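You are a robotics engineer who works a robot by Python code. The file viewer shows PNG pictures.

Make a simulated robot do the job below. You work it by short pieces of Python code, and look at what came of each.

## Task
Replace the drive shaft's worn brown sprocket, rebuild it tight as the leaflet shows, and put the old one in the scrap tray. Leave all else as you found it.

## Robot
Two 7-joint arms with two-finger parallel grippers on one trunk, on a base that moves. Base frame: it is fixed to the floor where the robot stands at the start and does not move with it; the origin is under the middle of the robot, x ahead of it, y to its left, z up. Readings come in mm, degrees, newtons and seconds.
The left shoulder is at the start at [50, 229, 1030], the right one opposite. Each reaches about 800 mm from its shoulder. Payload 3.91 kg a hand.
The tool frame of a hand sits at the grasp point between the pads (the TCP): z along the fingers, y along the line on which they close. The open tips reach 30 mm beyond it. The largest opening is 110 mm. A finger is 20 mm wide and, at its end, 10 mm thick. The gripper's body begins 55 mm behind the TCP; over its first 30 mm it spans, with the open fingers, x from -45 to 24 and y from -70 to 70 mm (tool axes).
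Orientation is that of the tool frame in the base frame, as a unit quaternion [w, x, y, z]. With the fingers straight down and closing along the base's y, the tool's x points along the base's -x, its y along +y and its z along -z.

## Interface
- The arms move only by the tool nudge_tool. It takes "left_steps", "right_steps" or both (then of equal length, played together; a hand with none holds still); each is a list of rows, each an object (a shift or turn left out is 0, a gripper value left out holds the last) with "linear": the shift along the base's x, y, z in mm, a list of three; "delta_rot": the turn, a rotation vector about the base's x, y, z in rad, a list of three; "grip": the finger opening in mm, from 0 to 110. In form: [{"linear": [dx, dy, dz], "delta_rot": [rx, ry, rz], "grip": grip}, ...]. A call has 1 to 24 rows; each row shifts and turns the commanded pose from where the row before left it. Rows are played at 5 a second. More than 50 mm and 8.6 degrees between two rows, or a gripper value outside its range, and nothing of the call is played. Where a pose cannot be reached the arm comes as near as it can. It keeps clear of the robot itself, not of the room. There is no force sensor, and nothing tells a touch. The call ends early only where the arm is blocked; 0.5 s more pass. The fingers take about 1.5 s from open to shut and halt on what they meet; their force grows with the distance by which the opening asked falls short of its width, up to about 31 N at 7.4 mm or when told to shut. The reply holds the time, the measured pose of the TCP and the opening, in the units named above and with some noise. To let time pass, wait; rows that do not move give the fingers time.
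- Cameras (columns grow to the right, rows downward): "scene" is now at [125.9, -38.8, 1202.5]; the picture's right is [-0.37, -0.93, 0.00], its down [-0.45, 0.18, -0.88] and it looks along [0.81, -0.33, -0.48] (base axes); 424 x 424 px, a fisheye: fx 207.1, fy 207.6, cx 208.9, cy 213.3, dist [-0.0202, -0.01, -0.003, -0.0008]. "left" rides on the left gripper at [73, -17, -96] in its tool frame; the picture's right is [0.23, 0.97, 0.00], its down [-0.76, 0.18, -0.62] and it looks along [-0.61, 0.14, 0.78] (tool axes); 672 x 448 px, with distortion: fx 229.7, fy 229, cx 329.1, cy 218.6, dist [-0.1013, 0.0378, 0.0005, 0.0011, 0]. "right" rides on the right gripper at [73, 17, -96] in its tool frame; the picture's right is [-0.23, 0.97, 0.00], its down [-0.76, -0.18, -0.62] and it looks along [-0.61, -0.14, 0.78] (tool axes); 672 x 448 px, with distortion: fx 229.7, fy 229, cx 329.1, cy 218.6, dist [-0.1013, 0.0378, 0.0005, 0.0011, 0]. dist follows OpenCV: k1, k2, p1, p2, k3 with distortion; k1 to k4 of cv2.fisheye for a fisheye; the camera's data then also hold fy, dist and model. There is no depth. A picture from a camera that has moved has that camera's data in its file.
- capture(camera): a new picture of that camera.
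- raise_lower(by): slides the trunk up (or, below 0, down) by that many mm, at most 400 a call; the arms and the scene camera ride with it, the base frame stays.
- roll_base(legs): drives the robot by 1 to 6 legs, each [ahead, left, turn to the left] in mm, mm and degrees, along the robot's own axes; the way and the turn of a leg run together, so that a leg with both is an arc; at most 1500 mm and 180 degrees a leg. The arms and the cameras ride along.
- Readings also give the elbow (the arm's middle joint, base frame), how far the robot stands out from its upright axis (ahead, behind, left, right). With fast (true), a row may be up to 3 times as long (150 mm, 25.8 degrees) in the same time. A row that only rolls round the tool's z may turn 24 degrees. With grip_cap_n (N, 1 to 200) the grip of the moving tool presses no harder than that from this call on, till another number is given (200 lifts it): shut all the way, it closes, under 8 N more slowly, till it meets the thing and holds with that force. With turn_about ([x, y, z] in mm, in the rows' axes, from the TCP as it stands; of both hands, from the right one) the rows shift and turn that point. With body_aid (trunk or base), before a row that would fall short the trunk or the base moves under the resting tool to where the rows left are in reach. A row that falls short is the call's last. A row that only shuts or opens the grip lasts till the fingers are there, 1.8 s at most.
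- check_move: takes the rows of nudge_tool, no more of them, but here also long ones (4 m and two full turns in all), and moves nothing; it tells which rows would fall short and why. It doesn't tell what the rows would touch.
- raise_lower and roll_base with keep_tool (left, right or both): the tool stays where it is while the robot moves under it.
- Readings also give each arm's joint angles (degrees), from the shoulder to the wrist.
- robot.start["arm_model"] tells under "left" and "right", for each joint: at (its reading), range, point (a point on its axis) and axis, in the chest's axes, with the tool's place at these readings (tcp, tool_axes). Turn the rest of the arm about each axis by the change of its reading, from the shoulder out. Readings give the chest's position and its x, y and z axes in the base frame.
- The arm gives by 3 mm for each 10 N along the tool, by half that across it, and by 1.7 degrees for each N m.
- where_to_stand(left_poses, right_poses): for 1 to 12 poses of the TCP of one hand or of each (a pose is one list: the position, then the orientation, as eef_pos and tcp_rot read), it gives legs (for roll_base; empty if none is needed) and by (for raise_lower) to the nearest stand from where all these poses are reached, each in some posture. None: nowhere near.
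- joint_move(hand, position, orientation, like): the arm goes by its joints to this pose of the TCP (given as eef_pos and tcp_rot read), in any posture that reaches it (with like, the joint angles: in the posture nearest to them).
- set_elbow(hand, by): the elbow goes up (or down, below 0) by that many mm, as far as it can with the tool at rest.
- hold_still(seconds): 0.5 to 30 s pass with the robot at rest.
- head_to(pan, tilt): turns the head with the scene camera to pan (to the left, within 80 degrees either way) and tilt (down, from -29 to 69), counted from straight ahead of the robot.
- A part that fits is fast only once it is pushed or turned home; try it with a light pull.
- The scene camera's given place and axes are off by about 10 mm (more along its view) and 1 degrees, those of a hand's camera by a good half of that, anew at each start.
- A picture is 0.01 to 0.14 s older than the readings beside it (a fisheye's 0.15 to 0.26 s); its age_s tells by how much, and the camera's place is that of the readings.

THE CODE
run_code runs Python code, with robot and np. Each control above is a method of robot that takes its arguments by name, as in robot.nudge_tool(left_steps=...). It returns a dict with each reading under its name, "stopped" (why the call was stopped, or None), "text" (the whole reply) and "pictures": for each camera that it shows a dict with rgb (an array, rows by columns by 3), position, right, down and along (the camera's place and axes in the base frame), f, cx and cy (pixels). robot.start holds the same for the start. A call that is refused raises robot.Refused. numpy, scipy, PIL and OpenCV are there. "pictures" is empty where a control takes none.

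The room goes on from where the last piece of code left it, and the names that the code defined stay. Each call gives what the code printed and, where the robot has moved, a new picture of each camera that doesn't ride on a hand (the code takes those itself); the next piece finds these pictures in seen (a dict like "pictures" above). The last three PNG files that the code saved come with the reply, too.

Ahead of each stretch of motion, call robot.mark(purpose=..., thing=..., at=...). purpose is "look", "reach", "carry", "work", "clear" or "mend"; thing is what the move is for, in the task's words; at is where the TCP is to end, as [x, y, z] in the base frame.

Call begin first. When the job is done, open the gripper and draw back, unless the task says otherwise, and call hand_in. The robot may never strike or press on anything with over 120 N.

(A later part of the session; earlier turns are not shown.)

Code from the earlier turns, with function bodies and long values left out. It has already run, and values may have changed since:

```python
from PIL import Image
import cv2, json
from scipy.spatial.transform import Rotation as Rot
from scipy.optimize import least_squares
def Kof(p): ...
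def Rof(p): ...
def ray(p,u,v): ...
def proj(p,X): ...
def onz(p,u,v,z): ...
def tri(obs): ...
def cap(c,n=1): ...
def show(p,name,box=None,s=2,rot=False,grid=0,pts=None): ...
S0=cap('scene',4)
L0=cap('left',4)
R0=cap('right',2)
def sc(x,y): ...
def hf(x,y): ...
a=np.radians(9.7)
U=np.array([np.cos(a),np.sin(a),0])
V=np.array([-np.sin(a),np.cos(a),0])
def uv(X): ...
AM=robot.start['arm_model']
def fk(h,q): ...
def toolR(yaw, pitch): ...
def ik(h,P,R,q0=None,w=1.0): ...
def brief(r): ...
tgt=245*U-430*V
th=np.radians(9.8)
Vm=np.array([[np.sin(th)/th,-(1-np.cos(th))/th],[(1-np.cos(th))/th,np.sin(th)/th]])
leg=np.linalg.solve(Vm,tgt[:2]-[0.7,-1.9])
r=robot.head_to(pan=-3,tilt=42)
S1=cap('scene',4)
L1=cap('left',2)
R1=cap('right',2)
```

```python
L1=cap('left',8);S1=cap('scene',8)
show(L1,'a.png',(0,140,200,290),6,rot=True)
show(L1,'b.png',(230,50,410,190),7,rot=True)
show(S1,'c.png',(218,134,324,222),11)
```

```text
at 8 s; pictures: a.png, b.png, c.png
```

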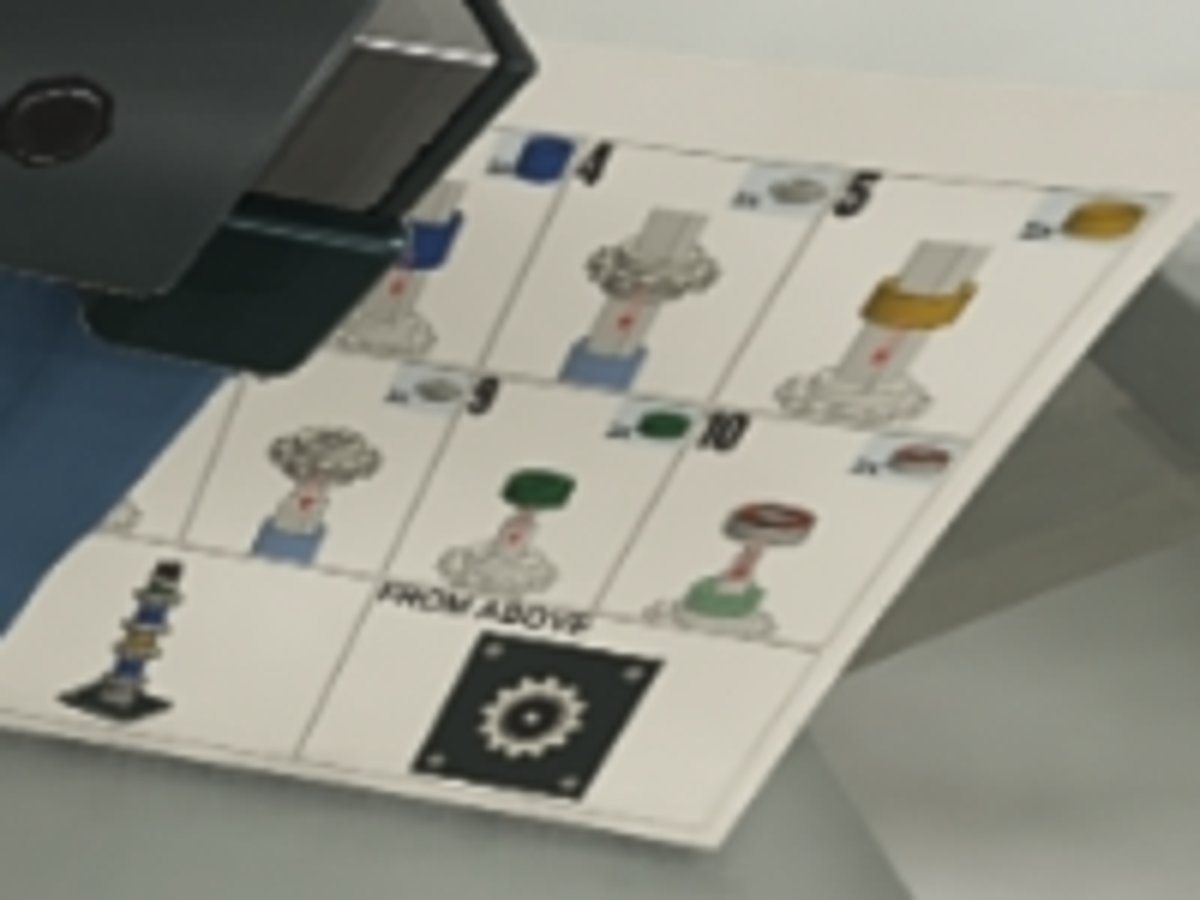

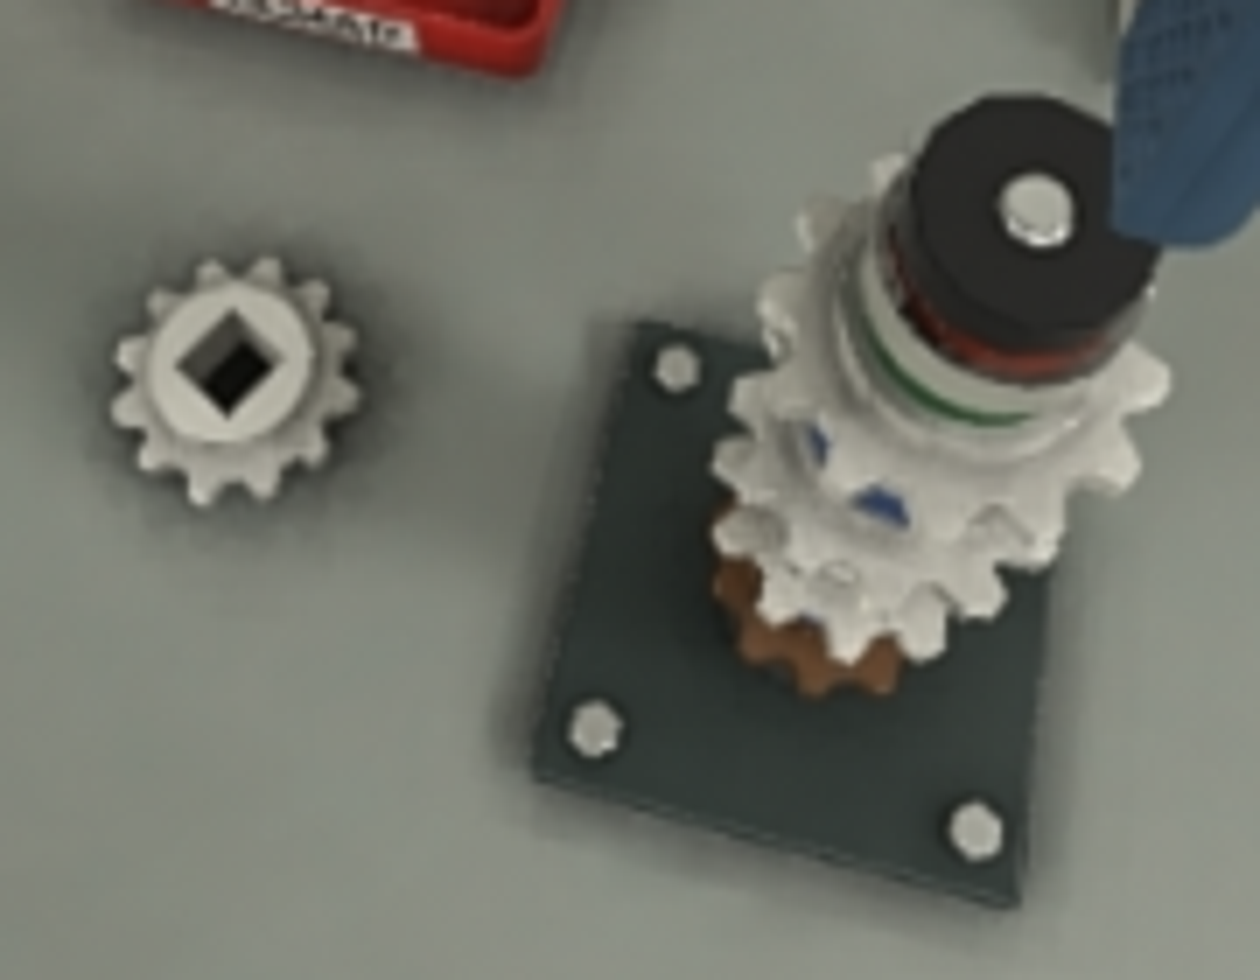

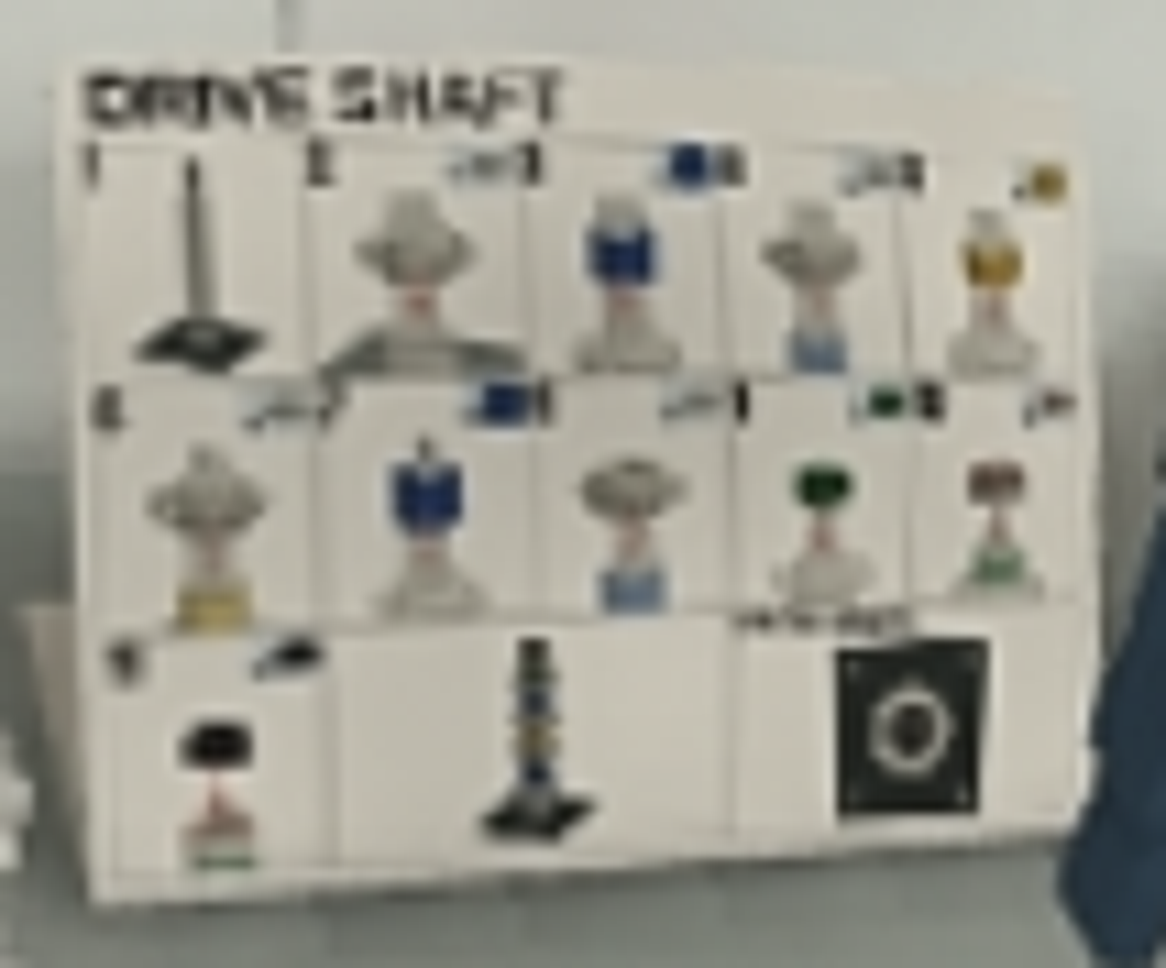

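```python
def W2B(p): return p[0]*U+p[1]*V+np.array([0,0,p[2]])
RWB=np.c_[U,V,[0,0,1]]
def B2W(X): return RWB.T@np.array(X,float)
def unrot(box,s,x,y): return (box[2]-x/s-.5, box[3]-y/s-.5)
def unsc(box,s,x,y): return (box[0]+x/s-.5, box[1]+y/s-.5)
bL=lambda x,y:unrot((230,50,410,190),7,x,y)
bS=lambda x,y:unsc((60,60,360,360),3.5,x,y)
fR=lambda x,y:unrot((0,0,672,448),2,x,y)
for n,o in dict(bFL=[(L1,*bL(595,728)),(S1,*bS(455,738)),(R1,*fR(363,633))],bFR=[(L1,*bL(975,830)),(S1,*bS(578,733)),(R1,*fR(473,614))],
   bBL=[(L1,*bL(677,367)),(S1,*bS(456,643))],stud=[(L1,*bL(1038,205)),(S1,*bS(507,443))],new=[(L1,*bL(231,361)),(S1,*bS(314,668)),(R1,*fR(238,586))]).items():
    X,res=tri(o);print(n,B2W(X).round(1),res)
print('stud L0-L1',B2W(tri([(L1,*bL(1038,205)),(L0,*hf(3,727))])[0]))
print('bolt L0-L1',B2W(tri([(L1,*bL(595,728)),(L0,*hf(312,424))])[0]),B2W(tri([(L1,*bL(975,830)),(L0,*hf(216,417))])[0]))
st=robot.capture(camera='scene');print(st.keys())
CH=np.array(r['chest position']);CR=np.array(r['chest axes']).T
def WtoC(P,R): return CR.T@(W2B(P)-CH),CR.T@RWB@R
def CtoW(p): return B2W(CR@p+CH)
for P,yw,pt in [((690,-330,1010),-35,15),((680,-350,1010),-25,18),((700,-310,1020),-30,18),((745,-449,1010),-15,30),((745,-449,1080),-15,30)]:
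    q,e,m,el=ik('left',*WtoC(P,toolR(yw,pt)),np.array([70,30,-80,110,20,-70,-100.]));print(q.round(),e,m,CtoW(el).round())
q1=ik('left',*WtoC((690,-330,1010),toolR(-35,15)),np.array([70,30,-80,110,20,-70,-100.]))[0]
q0=np.array(r['left_joint angles'])
for s in np.linspace(0,1,11):
    p,R,pts=fk('left',q0+(q1-q0)*s);print(CtoW(p).round(),(RWB.T@CR@R[:,2]).round(2))
```

```text
bFL [ 700.4 -388.1  776.3] [array([-3.6,  0.3]), array([-1.7,  1.1]), array([1. , 0.5])]
bFR [ 699.3 -495.4  773.6] [array([-3.8,  1.1]), array([-1.2,  1.8]), array([1.6, 0.5])]
bBL [ 802.2 -389.3  786.9] [array([-2.4, -0.2]), array([-1.5,  0.2])]
stud [ 751.3 -440.7 1043.4] [array([-3.3,  0.3]), array([-1.5,  0.5])]
new [ 772.1 -257.   790.6] [array([-3., -0.]), array([-1.6,  0.4]), array([0.8, 0.1])]
stud L0-L1 [ 753.112 -439.721 1035.101]
bolt L0-L1 [ 696.875 -382.914  769.792] [ 694.079 -490.998  768.664]
dict_keys(['stopped', 'text', 'taken', 'pictures'])
[  60.   60.  -81.  135.   -2.  -41. -105.] 0.0049151408487341924 8.535760146767984 [ 443.   59. 1076.]
[  59.   50.  -81.  139.   -2.  -65. -105.] 0.006130454607359131 5.372383164357387 [ 479.   24. 1051.]
[  64.   61.  -81.  136.    6.  -47. -107.] 0.0050793489505512645 7.810849993789077 [ 443.   63. 1089.]
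[ 83.  21. -93. 114.  22. -79. -93.] 0.0015451826627225214 29.55093430479228 [ 586. -106. 1121.]
[ 98.  21. -95. 115.  36. -78. -91.] 0.0014054478396220605 28.677256441806463 [ 586. -107. 1201.]
[ 703. -370. 1183.] [ 0.  0. -1.]
[ 691. -404. 1151.] [-0.08 -0.27 -0.96]
[ 674. -434. 1134.] [-0.16 -0.52 -0.84]
[ 659. -457. 1130.] [-0.22 -0.72 -0.66]
[ 650. -470. 1135.] [-0.2  -0.88 -0.43]
[ 651. -472. 1141.] [-0.12 -0.97 -0.21]
[ 662. -463. 1142.] [ 0.05 -1.   -0.04]
[ 679. -443. 1130.] [ 0.26 -0.96  0.05]
[ 694. -413. 1103.] [ 0.48 -0.87  0.04]
[ 700. -375. 1062.] [ 0.68 -0.73 -0.07]
[ 690. -330. 1010.] [ 0.79 -0.55 -0.26]
at 8 s; pictures: none, as the robot has not moved
```

```python
def boxpts(x0,x1,y0,y1,z0,z1,d=8):
    g=[np.linspace(a,b,max(2,int(abs(b-a)/d)+1)) for a,b in [(x0,x1),(y0,y1),(z0,z1)]]
    return np.array(np.meshgrid(*g)).reshape(3,-1).T
def handpts(gap=110,h='left'):
    s=-1 if h=='left' else 1
    return np.vstack([boxpts(-10,10,gap/2,gap/2+14,-55,30),boxpts(-10,10,-gap/2-14,-gap/2,-55,30),boxpts(-45,24,-70,70,-120,-55),boxpts(50,98,s*17-22,s*17+22,-130,-80),boxpts(-45,45,-45,45,-230,-120)])
SH=np.array([752,-441.])
def clear_stack(P,R,gap=110,top=1045,rad=45,h='left'):
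    X=handpts(gap,h)@R.T+P
    dr=np.maximum(np.hypot(*(X[:,:2]-SH).T)-rad,0);dz=np.maximum(X[:,2]-top,0)
    return np.hypot(dr,dz).min()
def quatB(Rw):
    q=Rot.from_matrix(RWB@Rw).as_quat();return [float(q[3]),float(q[0]),float(q[1]),float(q[2])]
def poseW(r,h):
    q=r[h+'_tcp_rot'];return B2W(r[h+'_eef_pos']),RWB.T@Rot.from_quat([q[1],q[2],q[3],q[0]]).as_matrix()
Pl=np.array([685,-325,1050.]);Rl=toolR(-35,18)
q1=ik('left',*WtoC(Pl,Rl),np.array([70,30,-80,110,20,-70,-100.]))[0];print(q1)
cl=[]
for s in np.linspace(0,1,21):
    p,R,pts=fk('left',q0+(q1-q0)*s);cl.append(clear_stack(CtoW(p),RWB.T@CR@R))
print(np.round(cl))
if min(cl)>25:
    robot.mark(purpose='reach',thing='bearing on the drive shaft',at=W2B(Pl).tolist())
    r=robot.joint_move(hand='left',position=W2B(Pl).tolist(),orientation=quatB(Rl),like=q1.tolist());brief(r)
    print(poseW(r,'left'))
    L2=cap('left',8);show(L2,'left.png',None,2)
```

```text
[  71.708   62.199  -82.868  139.041   14.12   -44.699 -109.835]
[108. 102.  87.  73.  67.  70.  81.  91.  90.  92.  96. 100. 102. 102.
 100.  95.  92.  74.  53.  39.  45.]
stopped None | t 11.6 | left_eef_pos [730.2, -204.9, 1050.7] | left_tcp_rot [0.128, 0.79, -0.176, 0.574] | left_finger_gap 110.1 | left_joint angles [70.9, 62.1, -82.1, 139.2, 13.9, -45.2, -109.9] | right_eef_pos [675.8, -581.1, 1129.8] | right_tcp_rot [0.0, -0.084, 0.996, -0.001] | right_finger_gap 110.1 | right_joint angles [95.9, 63.1, -62.1, 124.2, -67.6, 115.2, -113.2] | robot x, y, heading [315.2, -379.3, 9.3] | chest position [310.0, -380.9, 1158.9] | 
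(array([ 685.237, -325.002, 1050.7  ]), array([[ 0.254, -0.571,  0.781],
       [-0.176, -0.821, -0.543],
       [ 0.951,  0.   , -0.309]]))
at 12 s; pictures: scene, left.png
```

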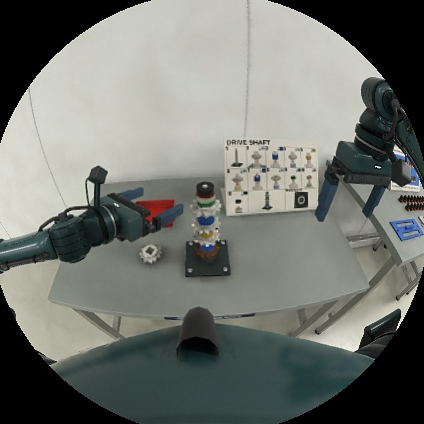

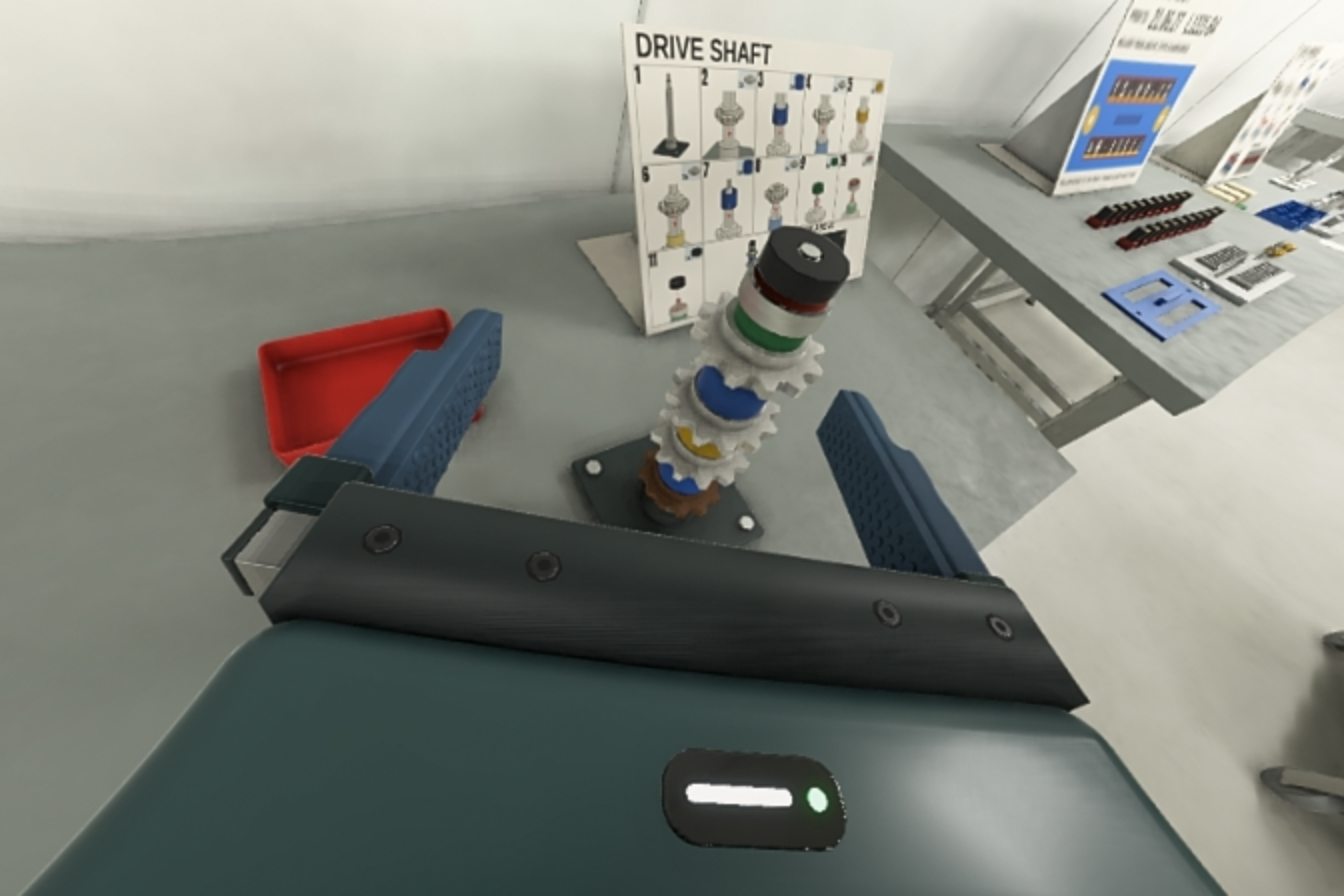

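```python
r2=r
show(L2,'a.png',(300,5,455,175),7)
show(L2,'b.png',(280,105,440,280),7,grid=10)
S2=cap('scene',8)
show(S2,'c.png',(120,170,240,285),9,grid=10)
```

```text
at 12 s; pictures: a.png, b.png, c.png
```

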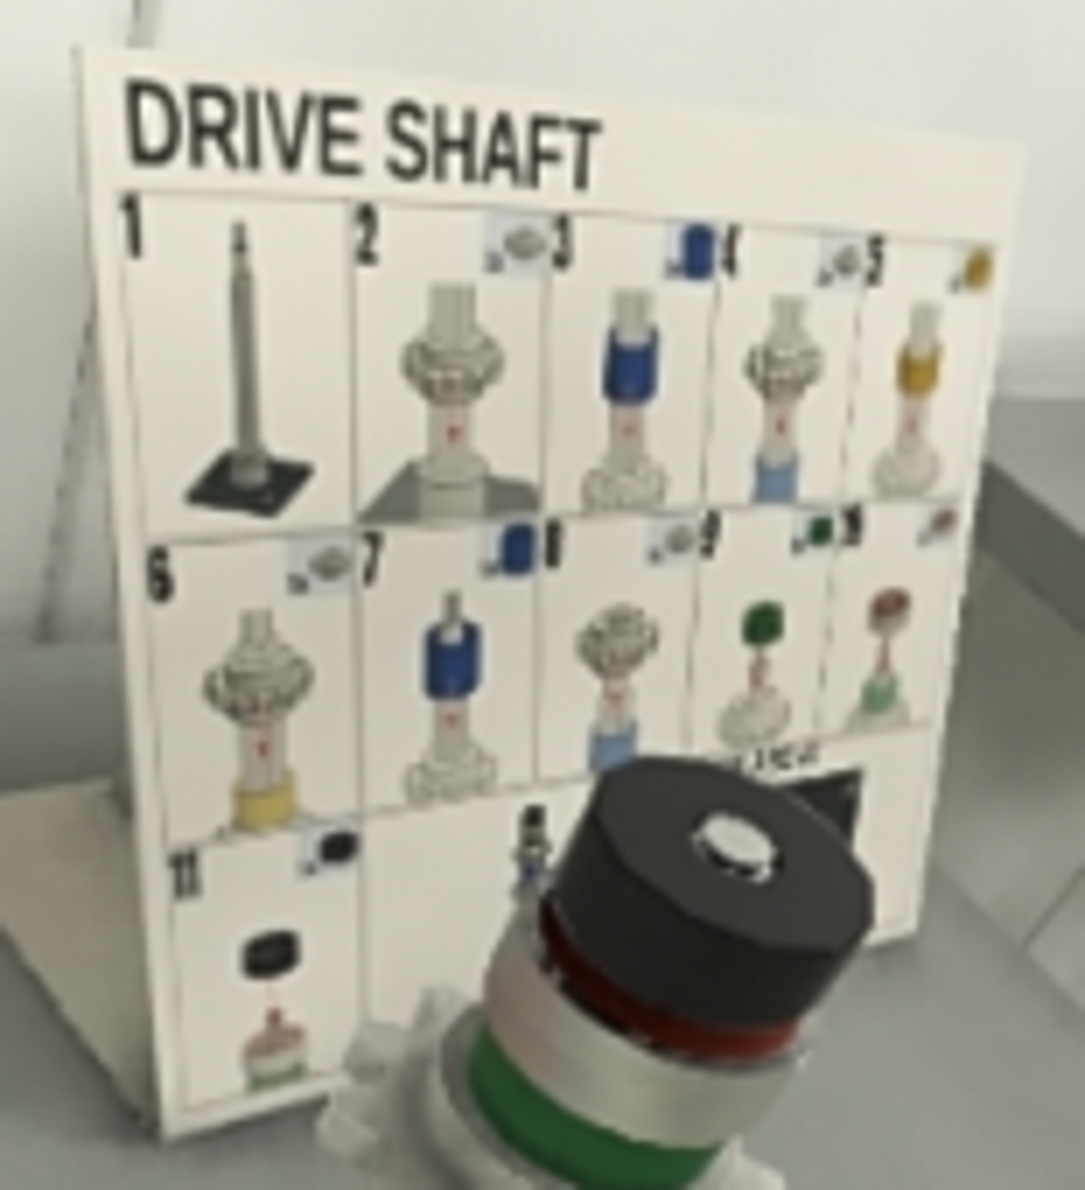

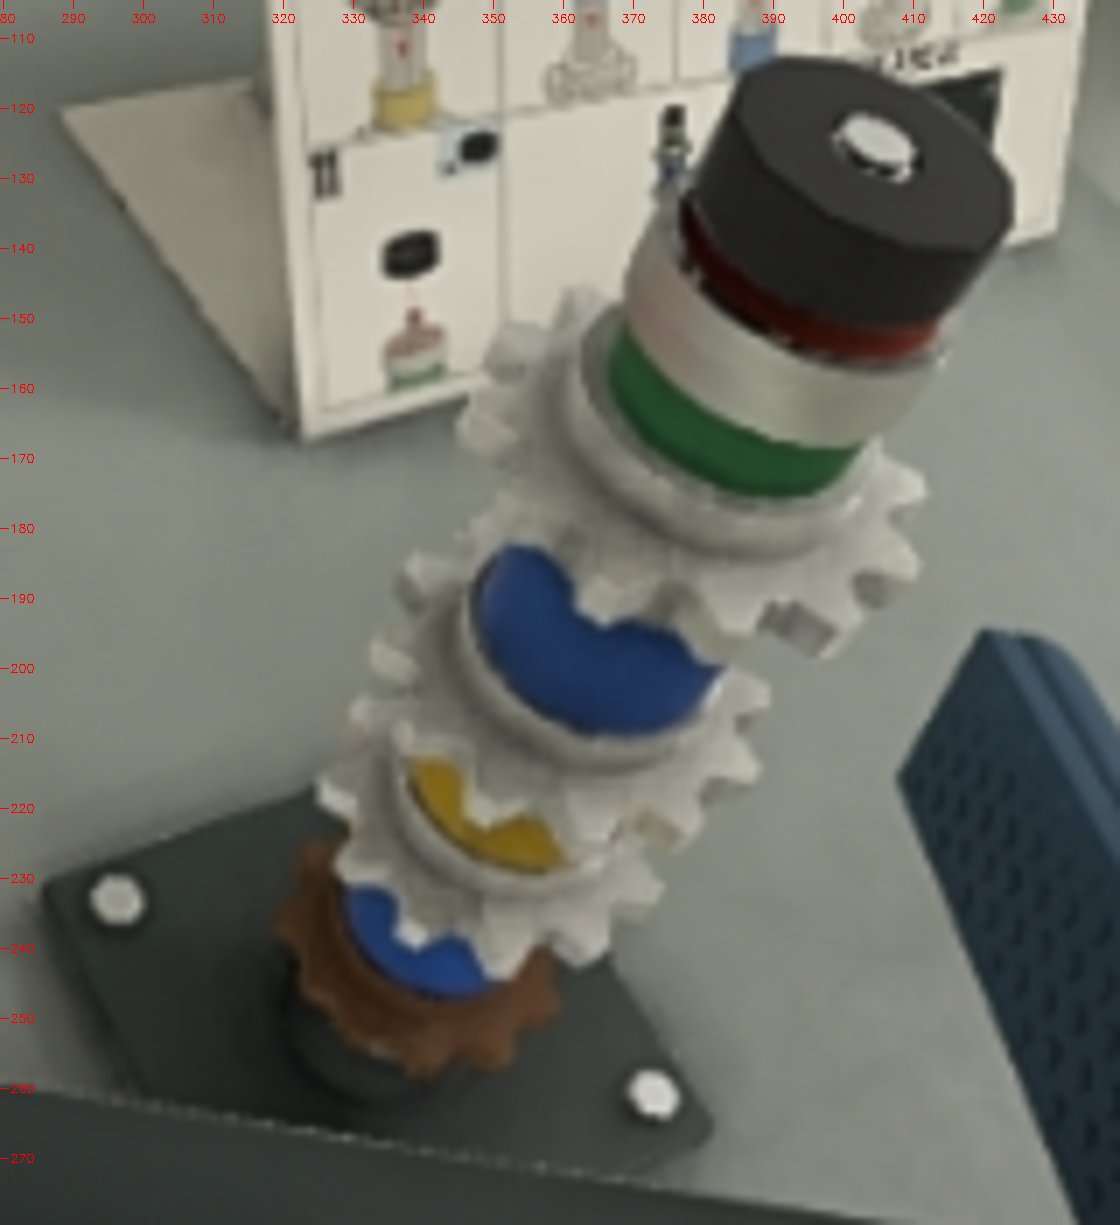

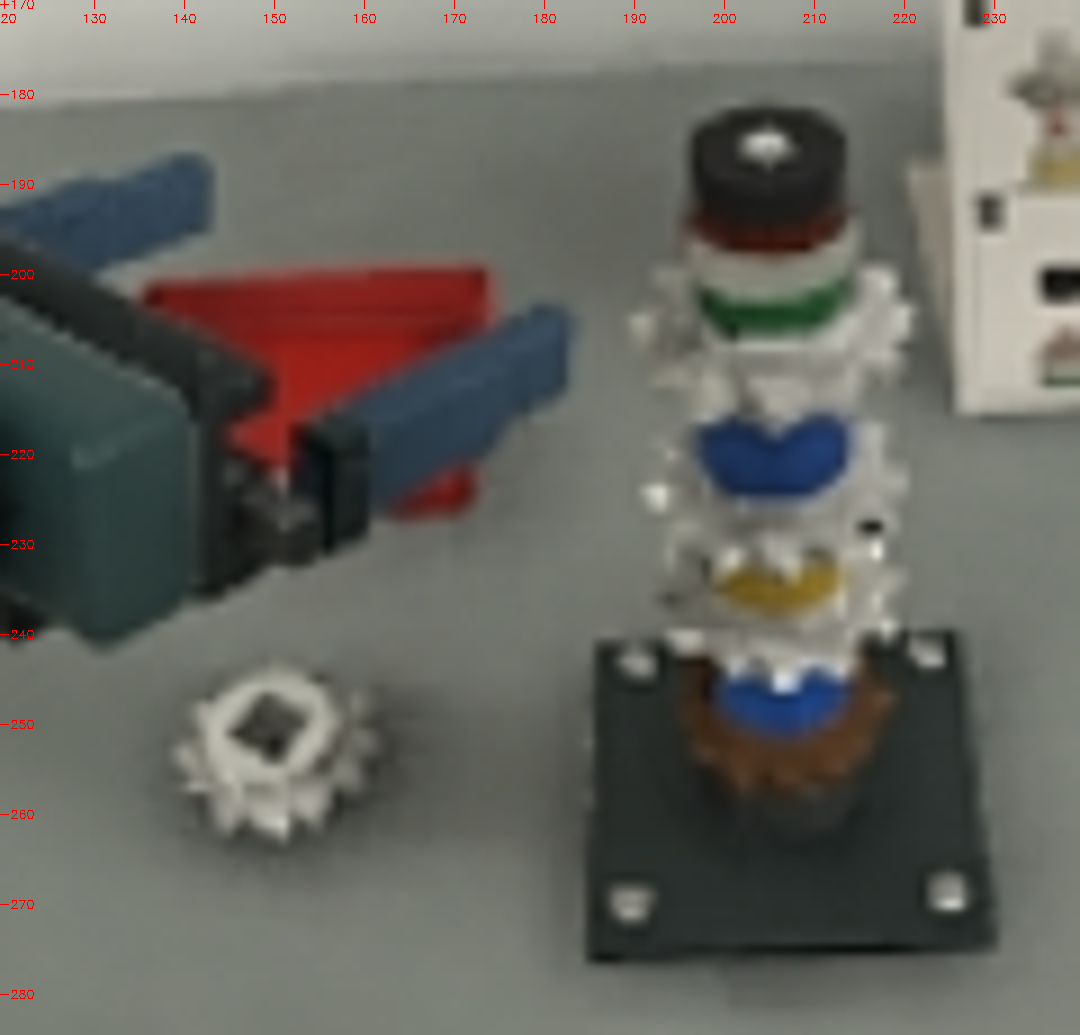

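```python
def montage(items,name,half=10,s=12,cols=5):
    tiles=[]
    for lab,p,u,v in items:
        M=np.array([[1/s,0,u-half+.5/s],[0,1/s,v-half+.5/s]])
        t=cv2.warpAffine(p['rgb'],M,(2*half*s,2*half*s),flags=cv2.INTER_CUBIC|cv2.WARP_INVERSE_MAP)
        c=half*s
        for d in [(-1,0),(1,0),(0,1),(0,-1)]:
            cv2.line(t,(c+d[0]*3,c+d[1]*3),(c+d[0]*9,c+d[1]*9),(255,0,255),1)
        cv2.putText(t,f'{lab} {u:.1f},{v:.1f}',(2,12),0,0.45,(255,255,0),1)
        tiles.append(t)
    while len(tiles)%cols: tiles.append(np.zeros_like(tiles[0]))
    Image.fromarray(np.vstack([np.hstack(tiles[i:i+cols]) for i in range(0,len(tiles),cols)])).save(name)
R1=cap('right',8)
PIC=dict(L0=L0,L1=L1,L2=L2,S0=S0,S1=S2,R0=R0,R1=R1)
b2=lambda x,y:unsc((280,105,440,280),7,x,y)
c2=lambda x,y:unsc((120,170,240,285),9,x,y)
a2=lambda x,y:unsc((300,5,455,175),7,x,y)
a1=lambda x,y:unrot((0,140,200,290),6,x,y)
c1=lambda x,y:unsc((218,134,324,222),11,x,y)
OBS={
'bFL':dict(L0=hf(312,424),L1=bL(595,728),S1=c2(630,902),R1=fR(363,633),S0=sc(566,696)),
'bFR':dict(L0=hf(216,417),L1=bL(975,830),L2=b2(654,1094),S1=c2(948,891),R1=fR(473,614),S0=sc(704,655)),
'bBL':dict(L1=bL(677,367),L2=b2(118,899),S1=c2(636,662)),
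'stud':dict(L1=bL(1038,205),L2=b2(877,141),S1=c2(766,143)),
'new':dict(L1=bL(231,361),S1=c2(269,726),R1=fR(238,586),S0=sc(333,688)),
'lfBL':dict(L2=a2(163,1140),S1=c1(93,908),R1=fR(511,433)),
'lfBR':dict(L1=a1(717,852),L2=a2(916,938),R1=fR(802,379)),
'lfTL':dict(L2=a2(76,45),S1=c1(55,60)),
'lfTR':dict(L2=a2(1025,145),S1=c1(1082,92)),
'foot':dict(L1=fR(845,434),L2=b2(60,113),S1=c2(908,165)),
'tFL':dict(L0=hf(820,331),L1=fR(166,728),R0=hf(1281,346),S0=(76.5,301),S1=(48,299)),
'tFR':dict(L2=hf(1076,470),R1=fR(1008,648),S1=(369,288)),
'above':dict(L1=a1(532,717),R1=fR(741,356),S1=c1(910,728)),
}
it=[(f'{n} {k}',PIC[k],*o[k]) for n,o in OBS.items() for k in o]
montage(it[:24],'a.png',half=8,s=12,cols=6);montage(it[24:],'b.png',half=8,s=12,cols=6)
# finger tips in the left picture, nominal
def toolcam(h):
    s=1 if h=='left' else -1
    st=robot.start;p=PIC['L0' if h=='left' else 'R0']
    Rt=Rot.from_quat([0,1,0,0]).as_matrix()
    q=dict(p)
    q['position']=np.array([73,-17*s,-96.])
    for k in ['right','down','along']: q[k]=Rt.T@p[k]
    return q
tc=toolcam('left');tips=np.array([[x,y,z] for x in(-10,10) for y in (-55,55) for z in (30,0)])
show(L2,'c.png',(190,130,480,300),4,grid=10,pts=proj(tc,tips));print(proj(tc,tips))
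```

```text
[[241.404 183.471]
 [224.664 211.775]
 [402.531 214.496]
 [414.797 245.023]
 [241.555 154.519]
 [222.725 179.572]
 [415.228 190.831]
 [431.158 219.832]]
at 12 s; pictures: a.png, b.png, c.png
```

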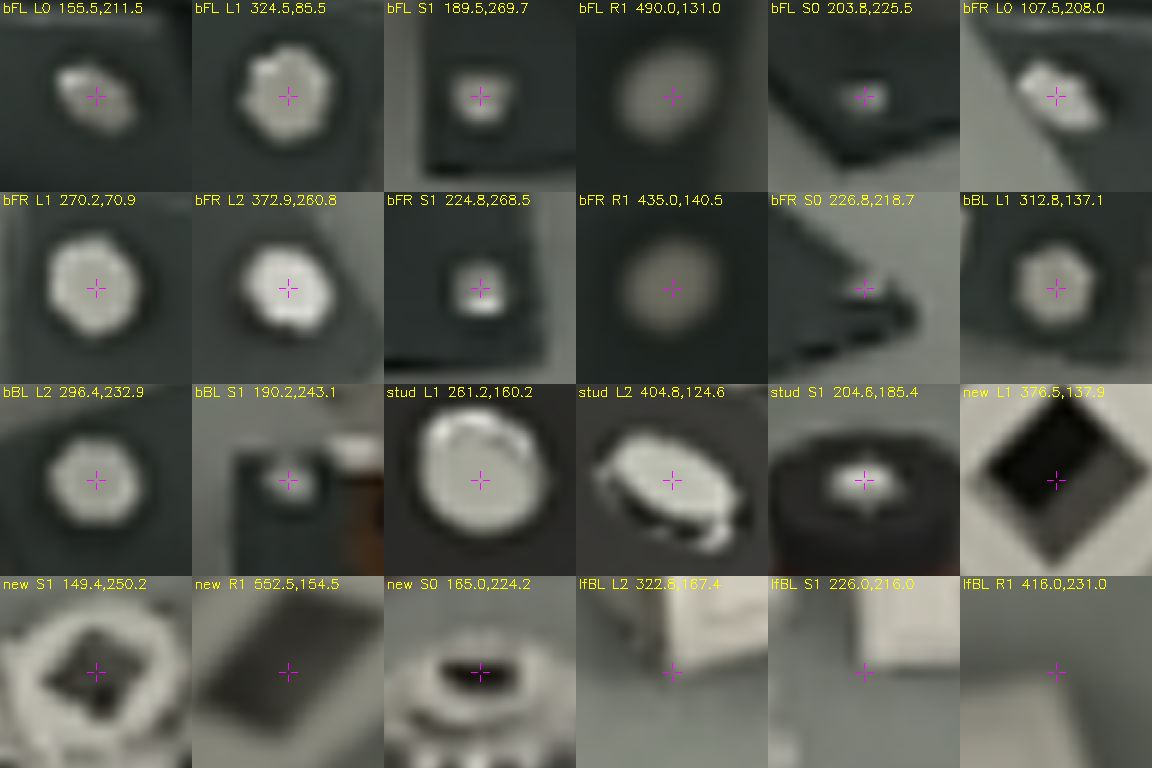

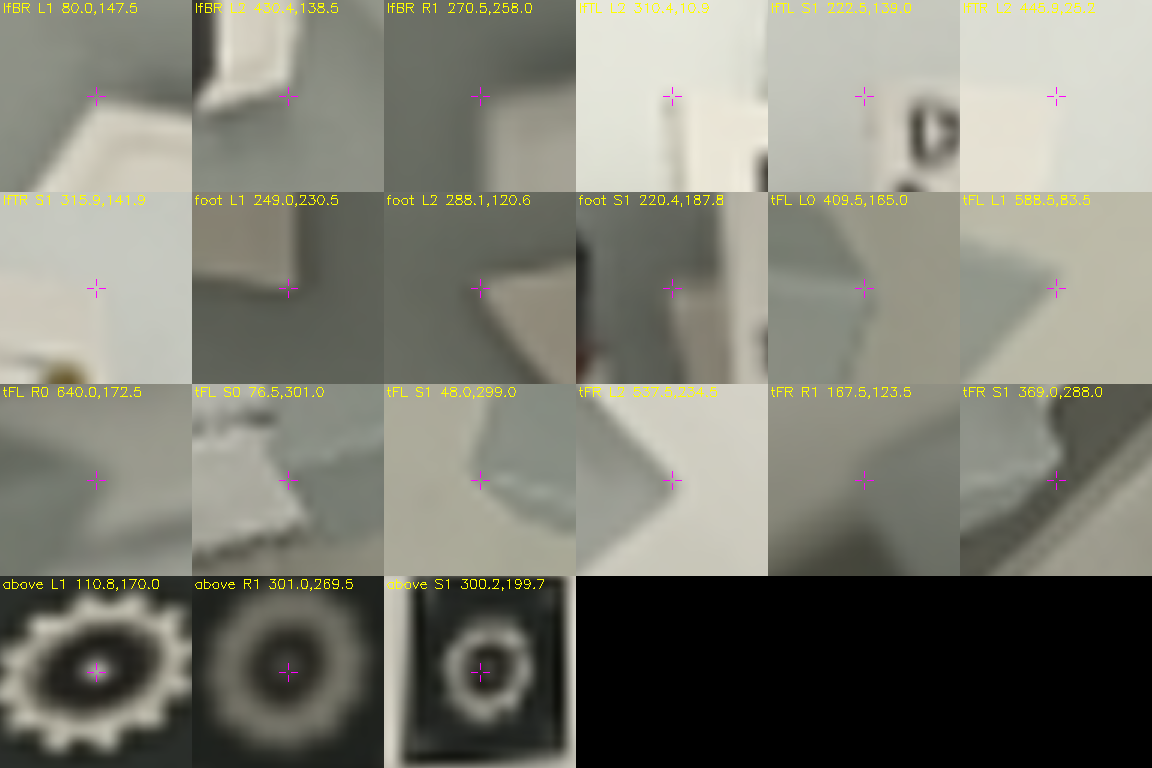

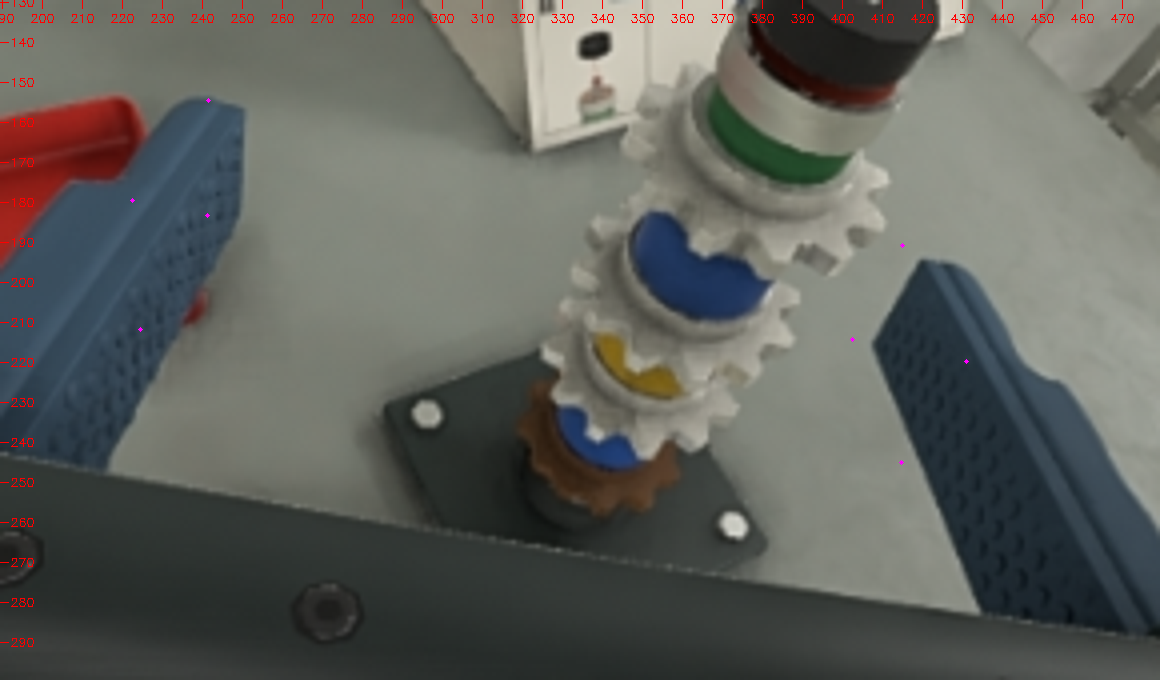

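```python
def corr(p,e):
    # e: 3 shift (camera axes, mm), 3 rotation (camera axes, deg)
    R=Rof(p);u_,_,vt=np.linalg.svd(R);R=u_@vt
    q=dict(p);q['position']=np.array(p['position'])+R.T@e[:3]
    R2=Rot.from_rotvec(np.radians(e[3:6])).as_matrix().T@R
    q['right'],q['down'],q['along']=R2
    return q
OBS['stud']['L1']=(261.4,160.3)
OBS['tFL'].update(L1=(589.3,82.2),S0=(75,300),S1=(47.3,298),L0=(410.3,165.2));del OBS['tFL']['R0']
OBS['tFR'].update(S1=(369.7,286),R1=(167,123.5))
OBS['lfTL']['L2']=(310.6,11.3);del OBS['lfTR'];del OBS['lfTL']
OBS['above']['S1']=(300.7,199.6)
OBS['foot']['L1']=(249.4,230.6)
show(R1,'c.png',(190,130,480,300),4,grid=10,pts=proj(toolcam('right'),tips))
TIPOBS={'left':[((1,-1),110.1,(250.3,156.3)),((-1,-1),110.1,(249.5,183)),((1,1),110.1,(419.7,194.5)),((-1,1),110.1,(407.6,215.5))],'right':[]}
def BA(OBS,verbose=True,extra=None):
    names=list(OBS);pk=list(PIC)
    X0=[tri([(PIC[k],*OBS[n][k]) for k in OBS[n]])[0] for n in names]
    x0=np.r_[np.zeros(18),10,30,np.zeros(6*len(pk)),np.ravel(X0)]
    ci={'L':0,'R':6,'S':12};TC={h:toolcam(h) for h in ['left','right']}
    def f(x,rep=False):
        res=[x[0:3]/3.5,x[3:6]/.4,x[6:9]/3.5,x[9:12]/.4,x[12:15]/7,x[15:18]/.7,[(x[18]-10)/1,(x[19]-30)/.7]]
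        cams={}
        for j,k in enumerate(pk):
            d=x[20+6*j:26+6*j];cams[k]=corr(PIC[k],x[ci[k[0]]:ci[k[0]]+6]+d)
            res+=[d[:3]/(1.5 if k[1:]=='0' else .25),d[3:]/(.15 if k[1:]=='0' else .06)]
        X=x[20+6*len(pk):].reshape(-1,3)
        for n,Xi in zip(names,X):
            for k,o in OBS[n].items():
                e=proj(cams[k],Xi)[0]-o;res.append(e/(.35 if n[0]=='b' or n in('stud','above') else .6))
                if rep and np.abs(e).max()>.7: print('  res',n,k,e.round(1))
        for h,i0 in [('left',0),('right',6)]:
            c=corr(TC[h],x[i0:i0+6])
            for (sx,sy),g,o in TIPOBS[h]:
                e=proj(c,[sx*x[18],sy*g/2,x[19]])[0]-o;res.append(e/.7)
                if rep: print('  tip',h,e.round(1))
        return np.concatenate([np.ravel(a) for a in res])
    s=least_squares(f,x0,loss='soft_l1');x=s.x
    C=np.linalg.inv(s.jac.T@s.jac);sd=np.sqrt(np.diag(C))
    X=x[20+6*len(pk):].reshape(-1,3)
    if verbose:
        f(x,True);print('cost',s.cost,len(s.fun)-len(x))
        print('L',x[:6],sd[:6]);print('R',x[6:12],sd[6:12]);print('S',x[12:18],sd[12:18]);print(x[18:20])
        for i,(n,Xi) in enumerate(zip(names,X)):print(n,B2W(Xi).round(1),sd[20+6*len(pk)+3*i:][:3].round(1))
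    return dict(L=x[:6],R=x[6:12],S=x[12:18]),{n:B2W(Xi) for n,Xi in zip(names,X)}
E,PT=BA(OBS)
```

```text
res tFR S1 [-0.7  0.2]
  tip left [0.3 0.2]
  tip left [ 0.1 -0. ]
  tip left [ 0.1 -0.2]
  tip left [-0.1  0.2]
cost 11.034611110131687 55
L [-4.005 -1.106 -2.807 -0.215 -0.041 -0.782] [0.396 0.546 0.773 0.101 0.096 0.168]
R [ 2.429  0.995  7.104  0.204  0.292 -0.283] [3.234 2.737 2.039 0.276 0.289 0.226]
S [ 0.297  4.893 -9.882  0.07  -0.208  0.395] [2.314 2.552 2.496 0.24  0.218 0.222]
[ 9.36  29.953]
bFL [ 699.7 -389.2  775. ] [1.  1.  2.3]
bFR [ 698.1 -497.3  774.6] [1.  1.2 2.3]
bBL [ 807.6 -391.1  774.6] [1.7 0.8 3.4]
stud [ 752.2 -443.2 1042.1] [0.8 0.6 0.8]
new [ 771.5 -256.7  787.7] [1.6 1.5 3.2]
lfBL [ 950.3 -530.4  760.7] [3.3 1.5 3.7]
lfBR [ 965.8 -955.1  758.4] [4.8 5.3 4.7]
foot [1146.  -527.   756.2] [8.2 2.  6.8]
tFL [563.4 132.3 756.4] [1.6 2.5 3. ]
tFR [  547.1 -1017.6   754. ] [2.2 7.2 5.2]
above [ 984.2 -859.9  802.8] [4.3 3.7 3.9]
at 12 s; pictures: c.png
```

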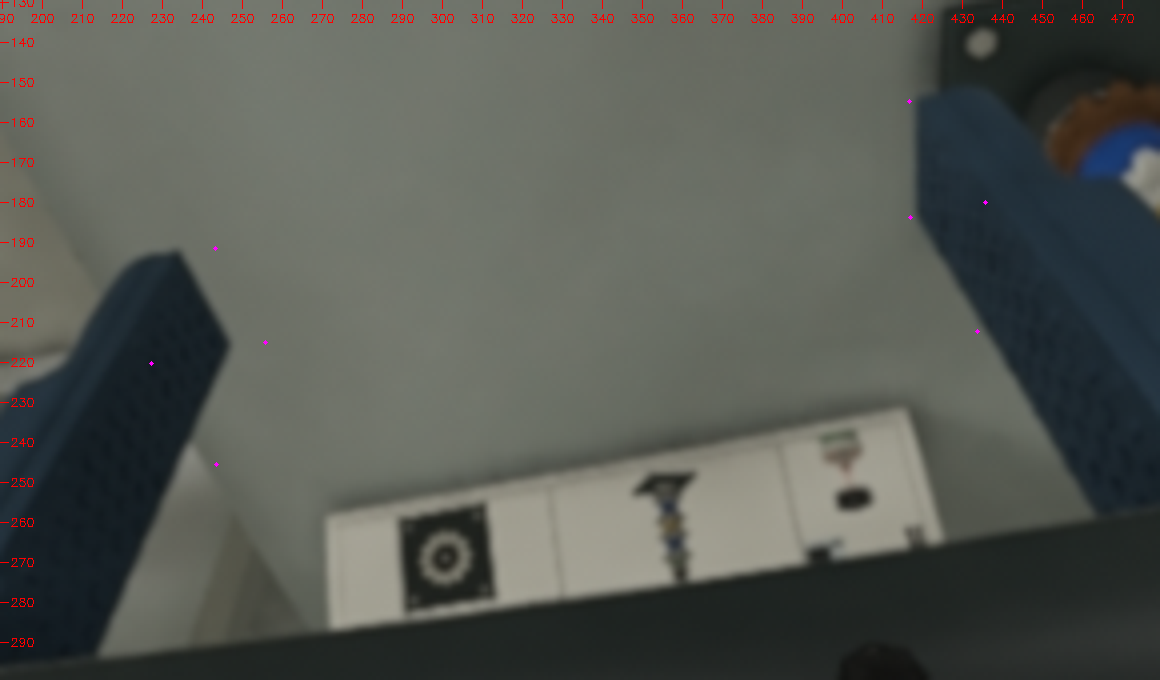

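```python
TIPOBS['right']=[((1,-1),110.1,(234,191.8)),((-1,-1),110.1,(247,215.5)),((1,1),110.1,(418.5,153.3)),((-1,1),110.1,(418.8,182.5))]
E,PT=BA(OBS)
def camW(p,k):
    q=corr(p,E[k]);q['position']=B2W(q['position'])
    for a in ['right','down','along']: q[a]=RWB.T@q[a]
    return q
def virt(c,target,halfw,halfh,s=6):
    # picture resampled on the vertical plane through target that faces the camera (mm scale)
    d=np.array(target,float)-c['position'];d[2]=0;D=np.linalg.norm(d);d/=D;rt=np.array([d[1],-d[0],0])
    xs=np.arange(-halfw,halfw,1/s);zs=np.arange(halfh,-halfh,-1/s)
    X=np.array(target)+xs[None,:,None]*rt+zs[:,None,None]*np.array([0,0,1.])
    m=proj(c,X.reshape(-1,3)).reshape(len(zs),len(xs),2).astype(np.float32)
    im=cv2.remap(c['rgb'],m[...,0],m[...,1],cv2.INTER_CUBIC)
    def tov(P):
        P=np.atleast_2d(P);v=P-c['position'];t=D/(v@d);Q=c['position']+v*t[:,None]-target
        return np.c_[(Q@rt+halfw)*s,(halfh-Q[:,2])*s]
    return im,tov
def circ(c,z,r,n=72): 
    a=np.linspace(0,2*np.pi,n,endpoint=False);return np.c_[c[0]+r*np.cos(a),c[1]+r*np.sin(a),np.full(n,z)]
SH=np.array([752.4,-443.5])
def stackview(cams,rings,name,z0=900,hh=170,s=4,hw=55):
    ims=[]
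    for c in cams:
        im,tov=virt(c,np.r_[SH,z0],hw,hh,s)
        for z in range(int(z0-hh)//10*10+10,int(z0+hh),10):
            y=int((z0+hh-z)*s);cv2.line(im,(0,y),(10,y),(255,0,0));cv2.putText(im,str(z),(12,y+4),0,.4,(255,0,0))
        for z,r in rings:
            P=circ(SH,z,r,48);front=(P[:,:2]-SH)@(c['position'][:2]-SH)>-1
            for x,y in tov(P[front]): cv2.circle(im,(int(round(x)),int(round(y))),1,(255,0,255),-1)
        ims.append(im)
    Image.fromarray(np.hstack(ims)).save(name)
stackview([camW(L2,'L'),camW(L0,'L'),camW(S0,'S')],[],'a.png')
print(camW(L2,'L')['position'],camW(L0,'L')['position'],camW(S0,'S')['position'])
```

```text
res tFR S1 [-1.1  0.1]
  tip left [0.3 0.2]
  tip left [0.  0.1]
  tip left [ 0.2 -0.3]
  tip left [0.  0.2]
  tip right [ 0.1 -0.1]
  tip right [ 0.1 -0.2]
  tip right [0.1 0.2]
  tip right [-0.3  0.1]
cost 11.862107870043848 63
L [-4.088 -1.117 -2.704 -0.22  -0.028 -0.744] [0.386 0.536 0.737 0.097 0.093 0.147]
R [ 1.486 -0.512  8.812  0.11   0.457 -0.183] [0.655 0.648 0.689 0.163 0.214 0.146]
S [ 0.569  4.831 -9.459  0.059 -0.241  0.415] [2.277 2.53  2.29  0.238 0.209 0.195]
[ 9.386 29.9  ]
bFL [ 699.9 -389.1  774.8] [0.9 0.9 2.1]
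bFR [ 698.2 -497.2  774.4] [0.9 1.  2. ]
bBL [ 807.5 -391.   774.8] [1.6 0.7 3.2]
stud [ 752.2 -443.2 1042. ] [0.8 0.6 0.8]
new [ 771.6 -256.6  787.7] [1.6 1.5 3.2]
lfBL [ 949.8 -530.1  761.1] [3.  1.4 3.4]
lfBR [ 964.2 -953.   759.5] [4.2 4.2 4. ]
foot [1145.1 -526.7  756.9] [7.9 1.9 6.5]
tFL [563.6 132.4 756.7] [1.5 2.4 2.9]
tFR [  547.4 -1013.4   756. ] [1.7 4.8 4.2]
above [ 983.  -858.6  803.4] [3.3 2.5 3. ]
[ 640.204 -268.201 1149.829] [ 386.425  -28.681 1150.115] [ 108.219  -54.387 1202.825]
at 12 s; pictures: a.png
```

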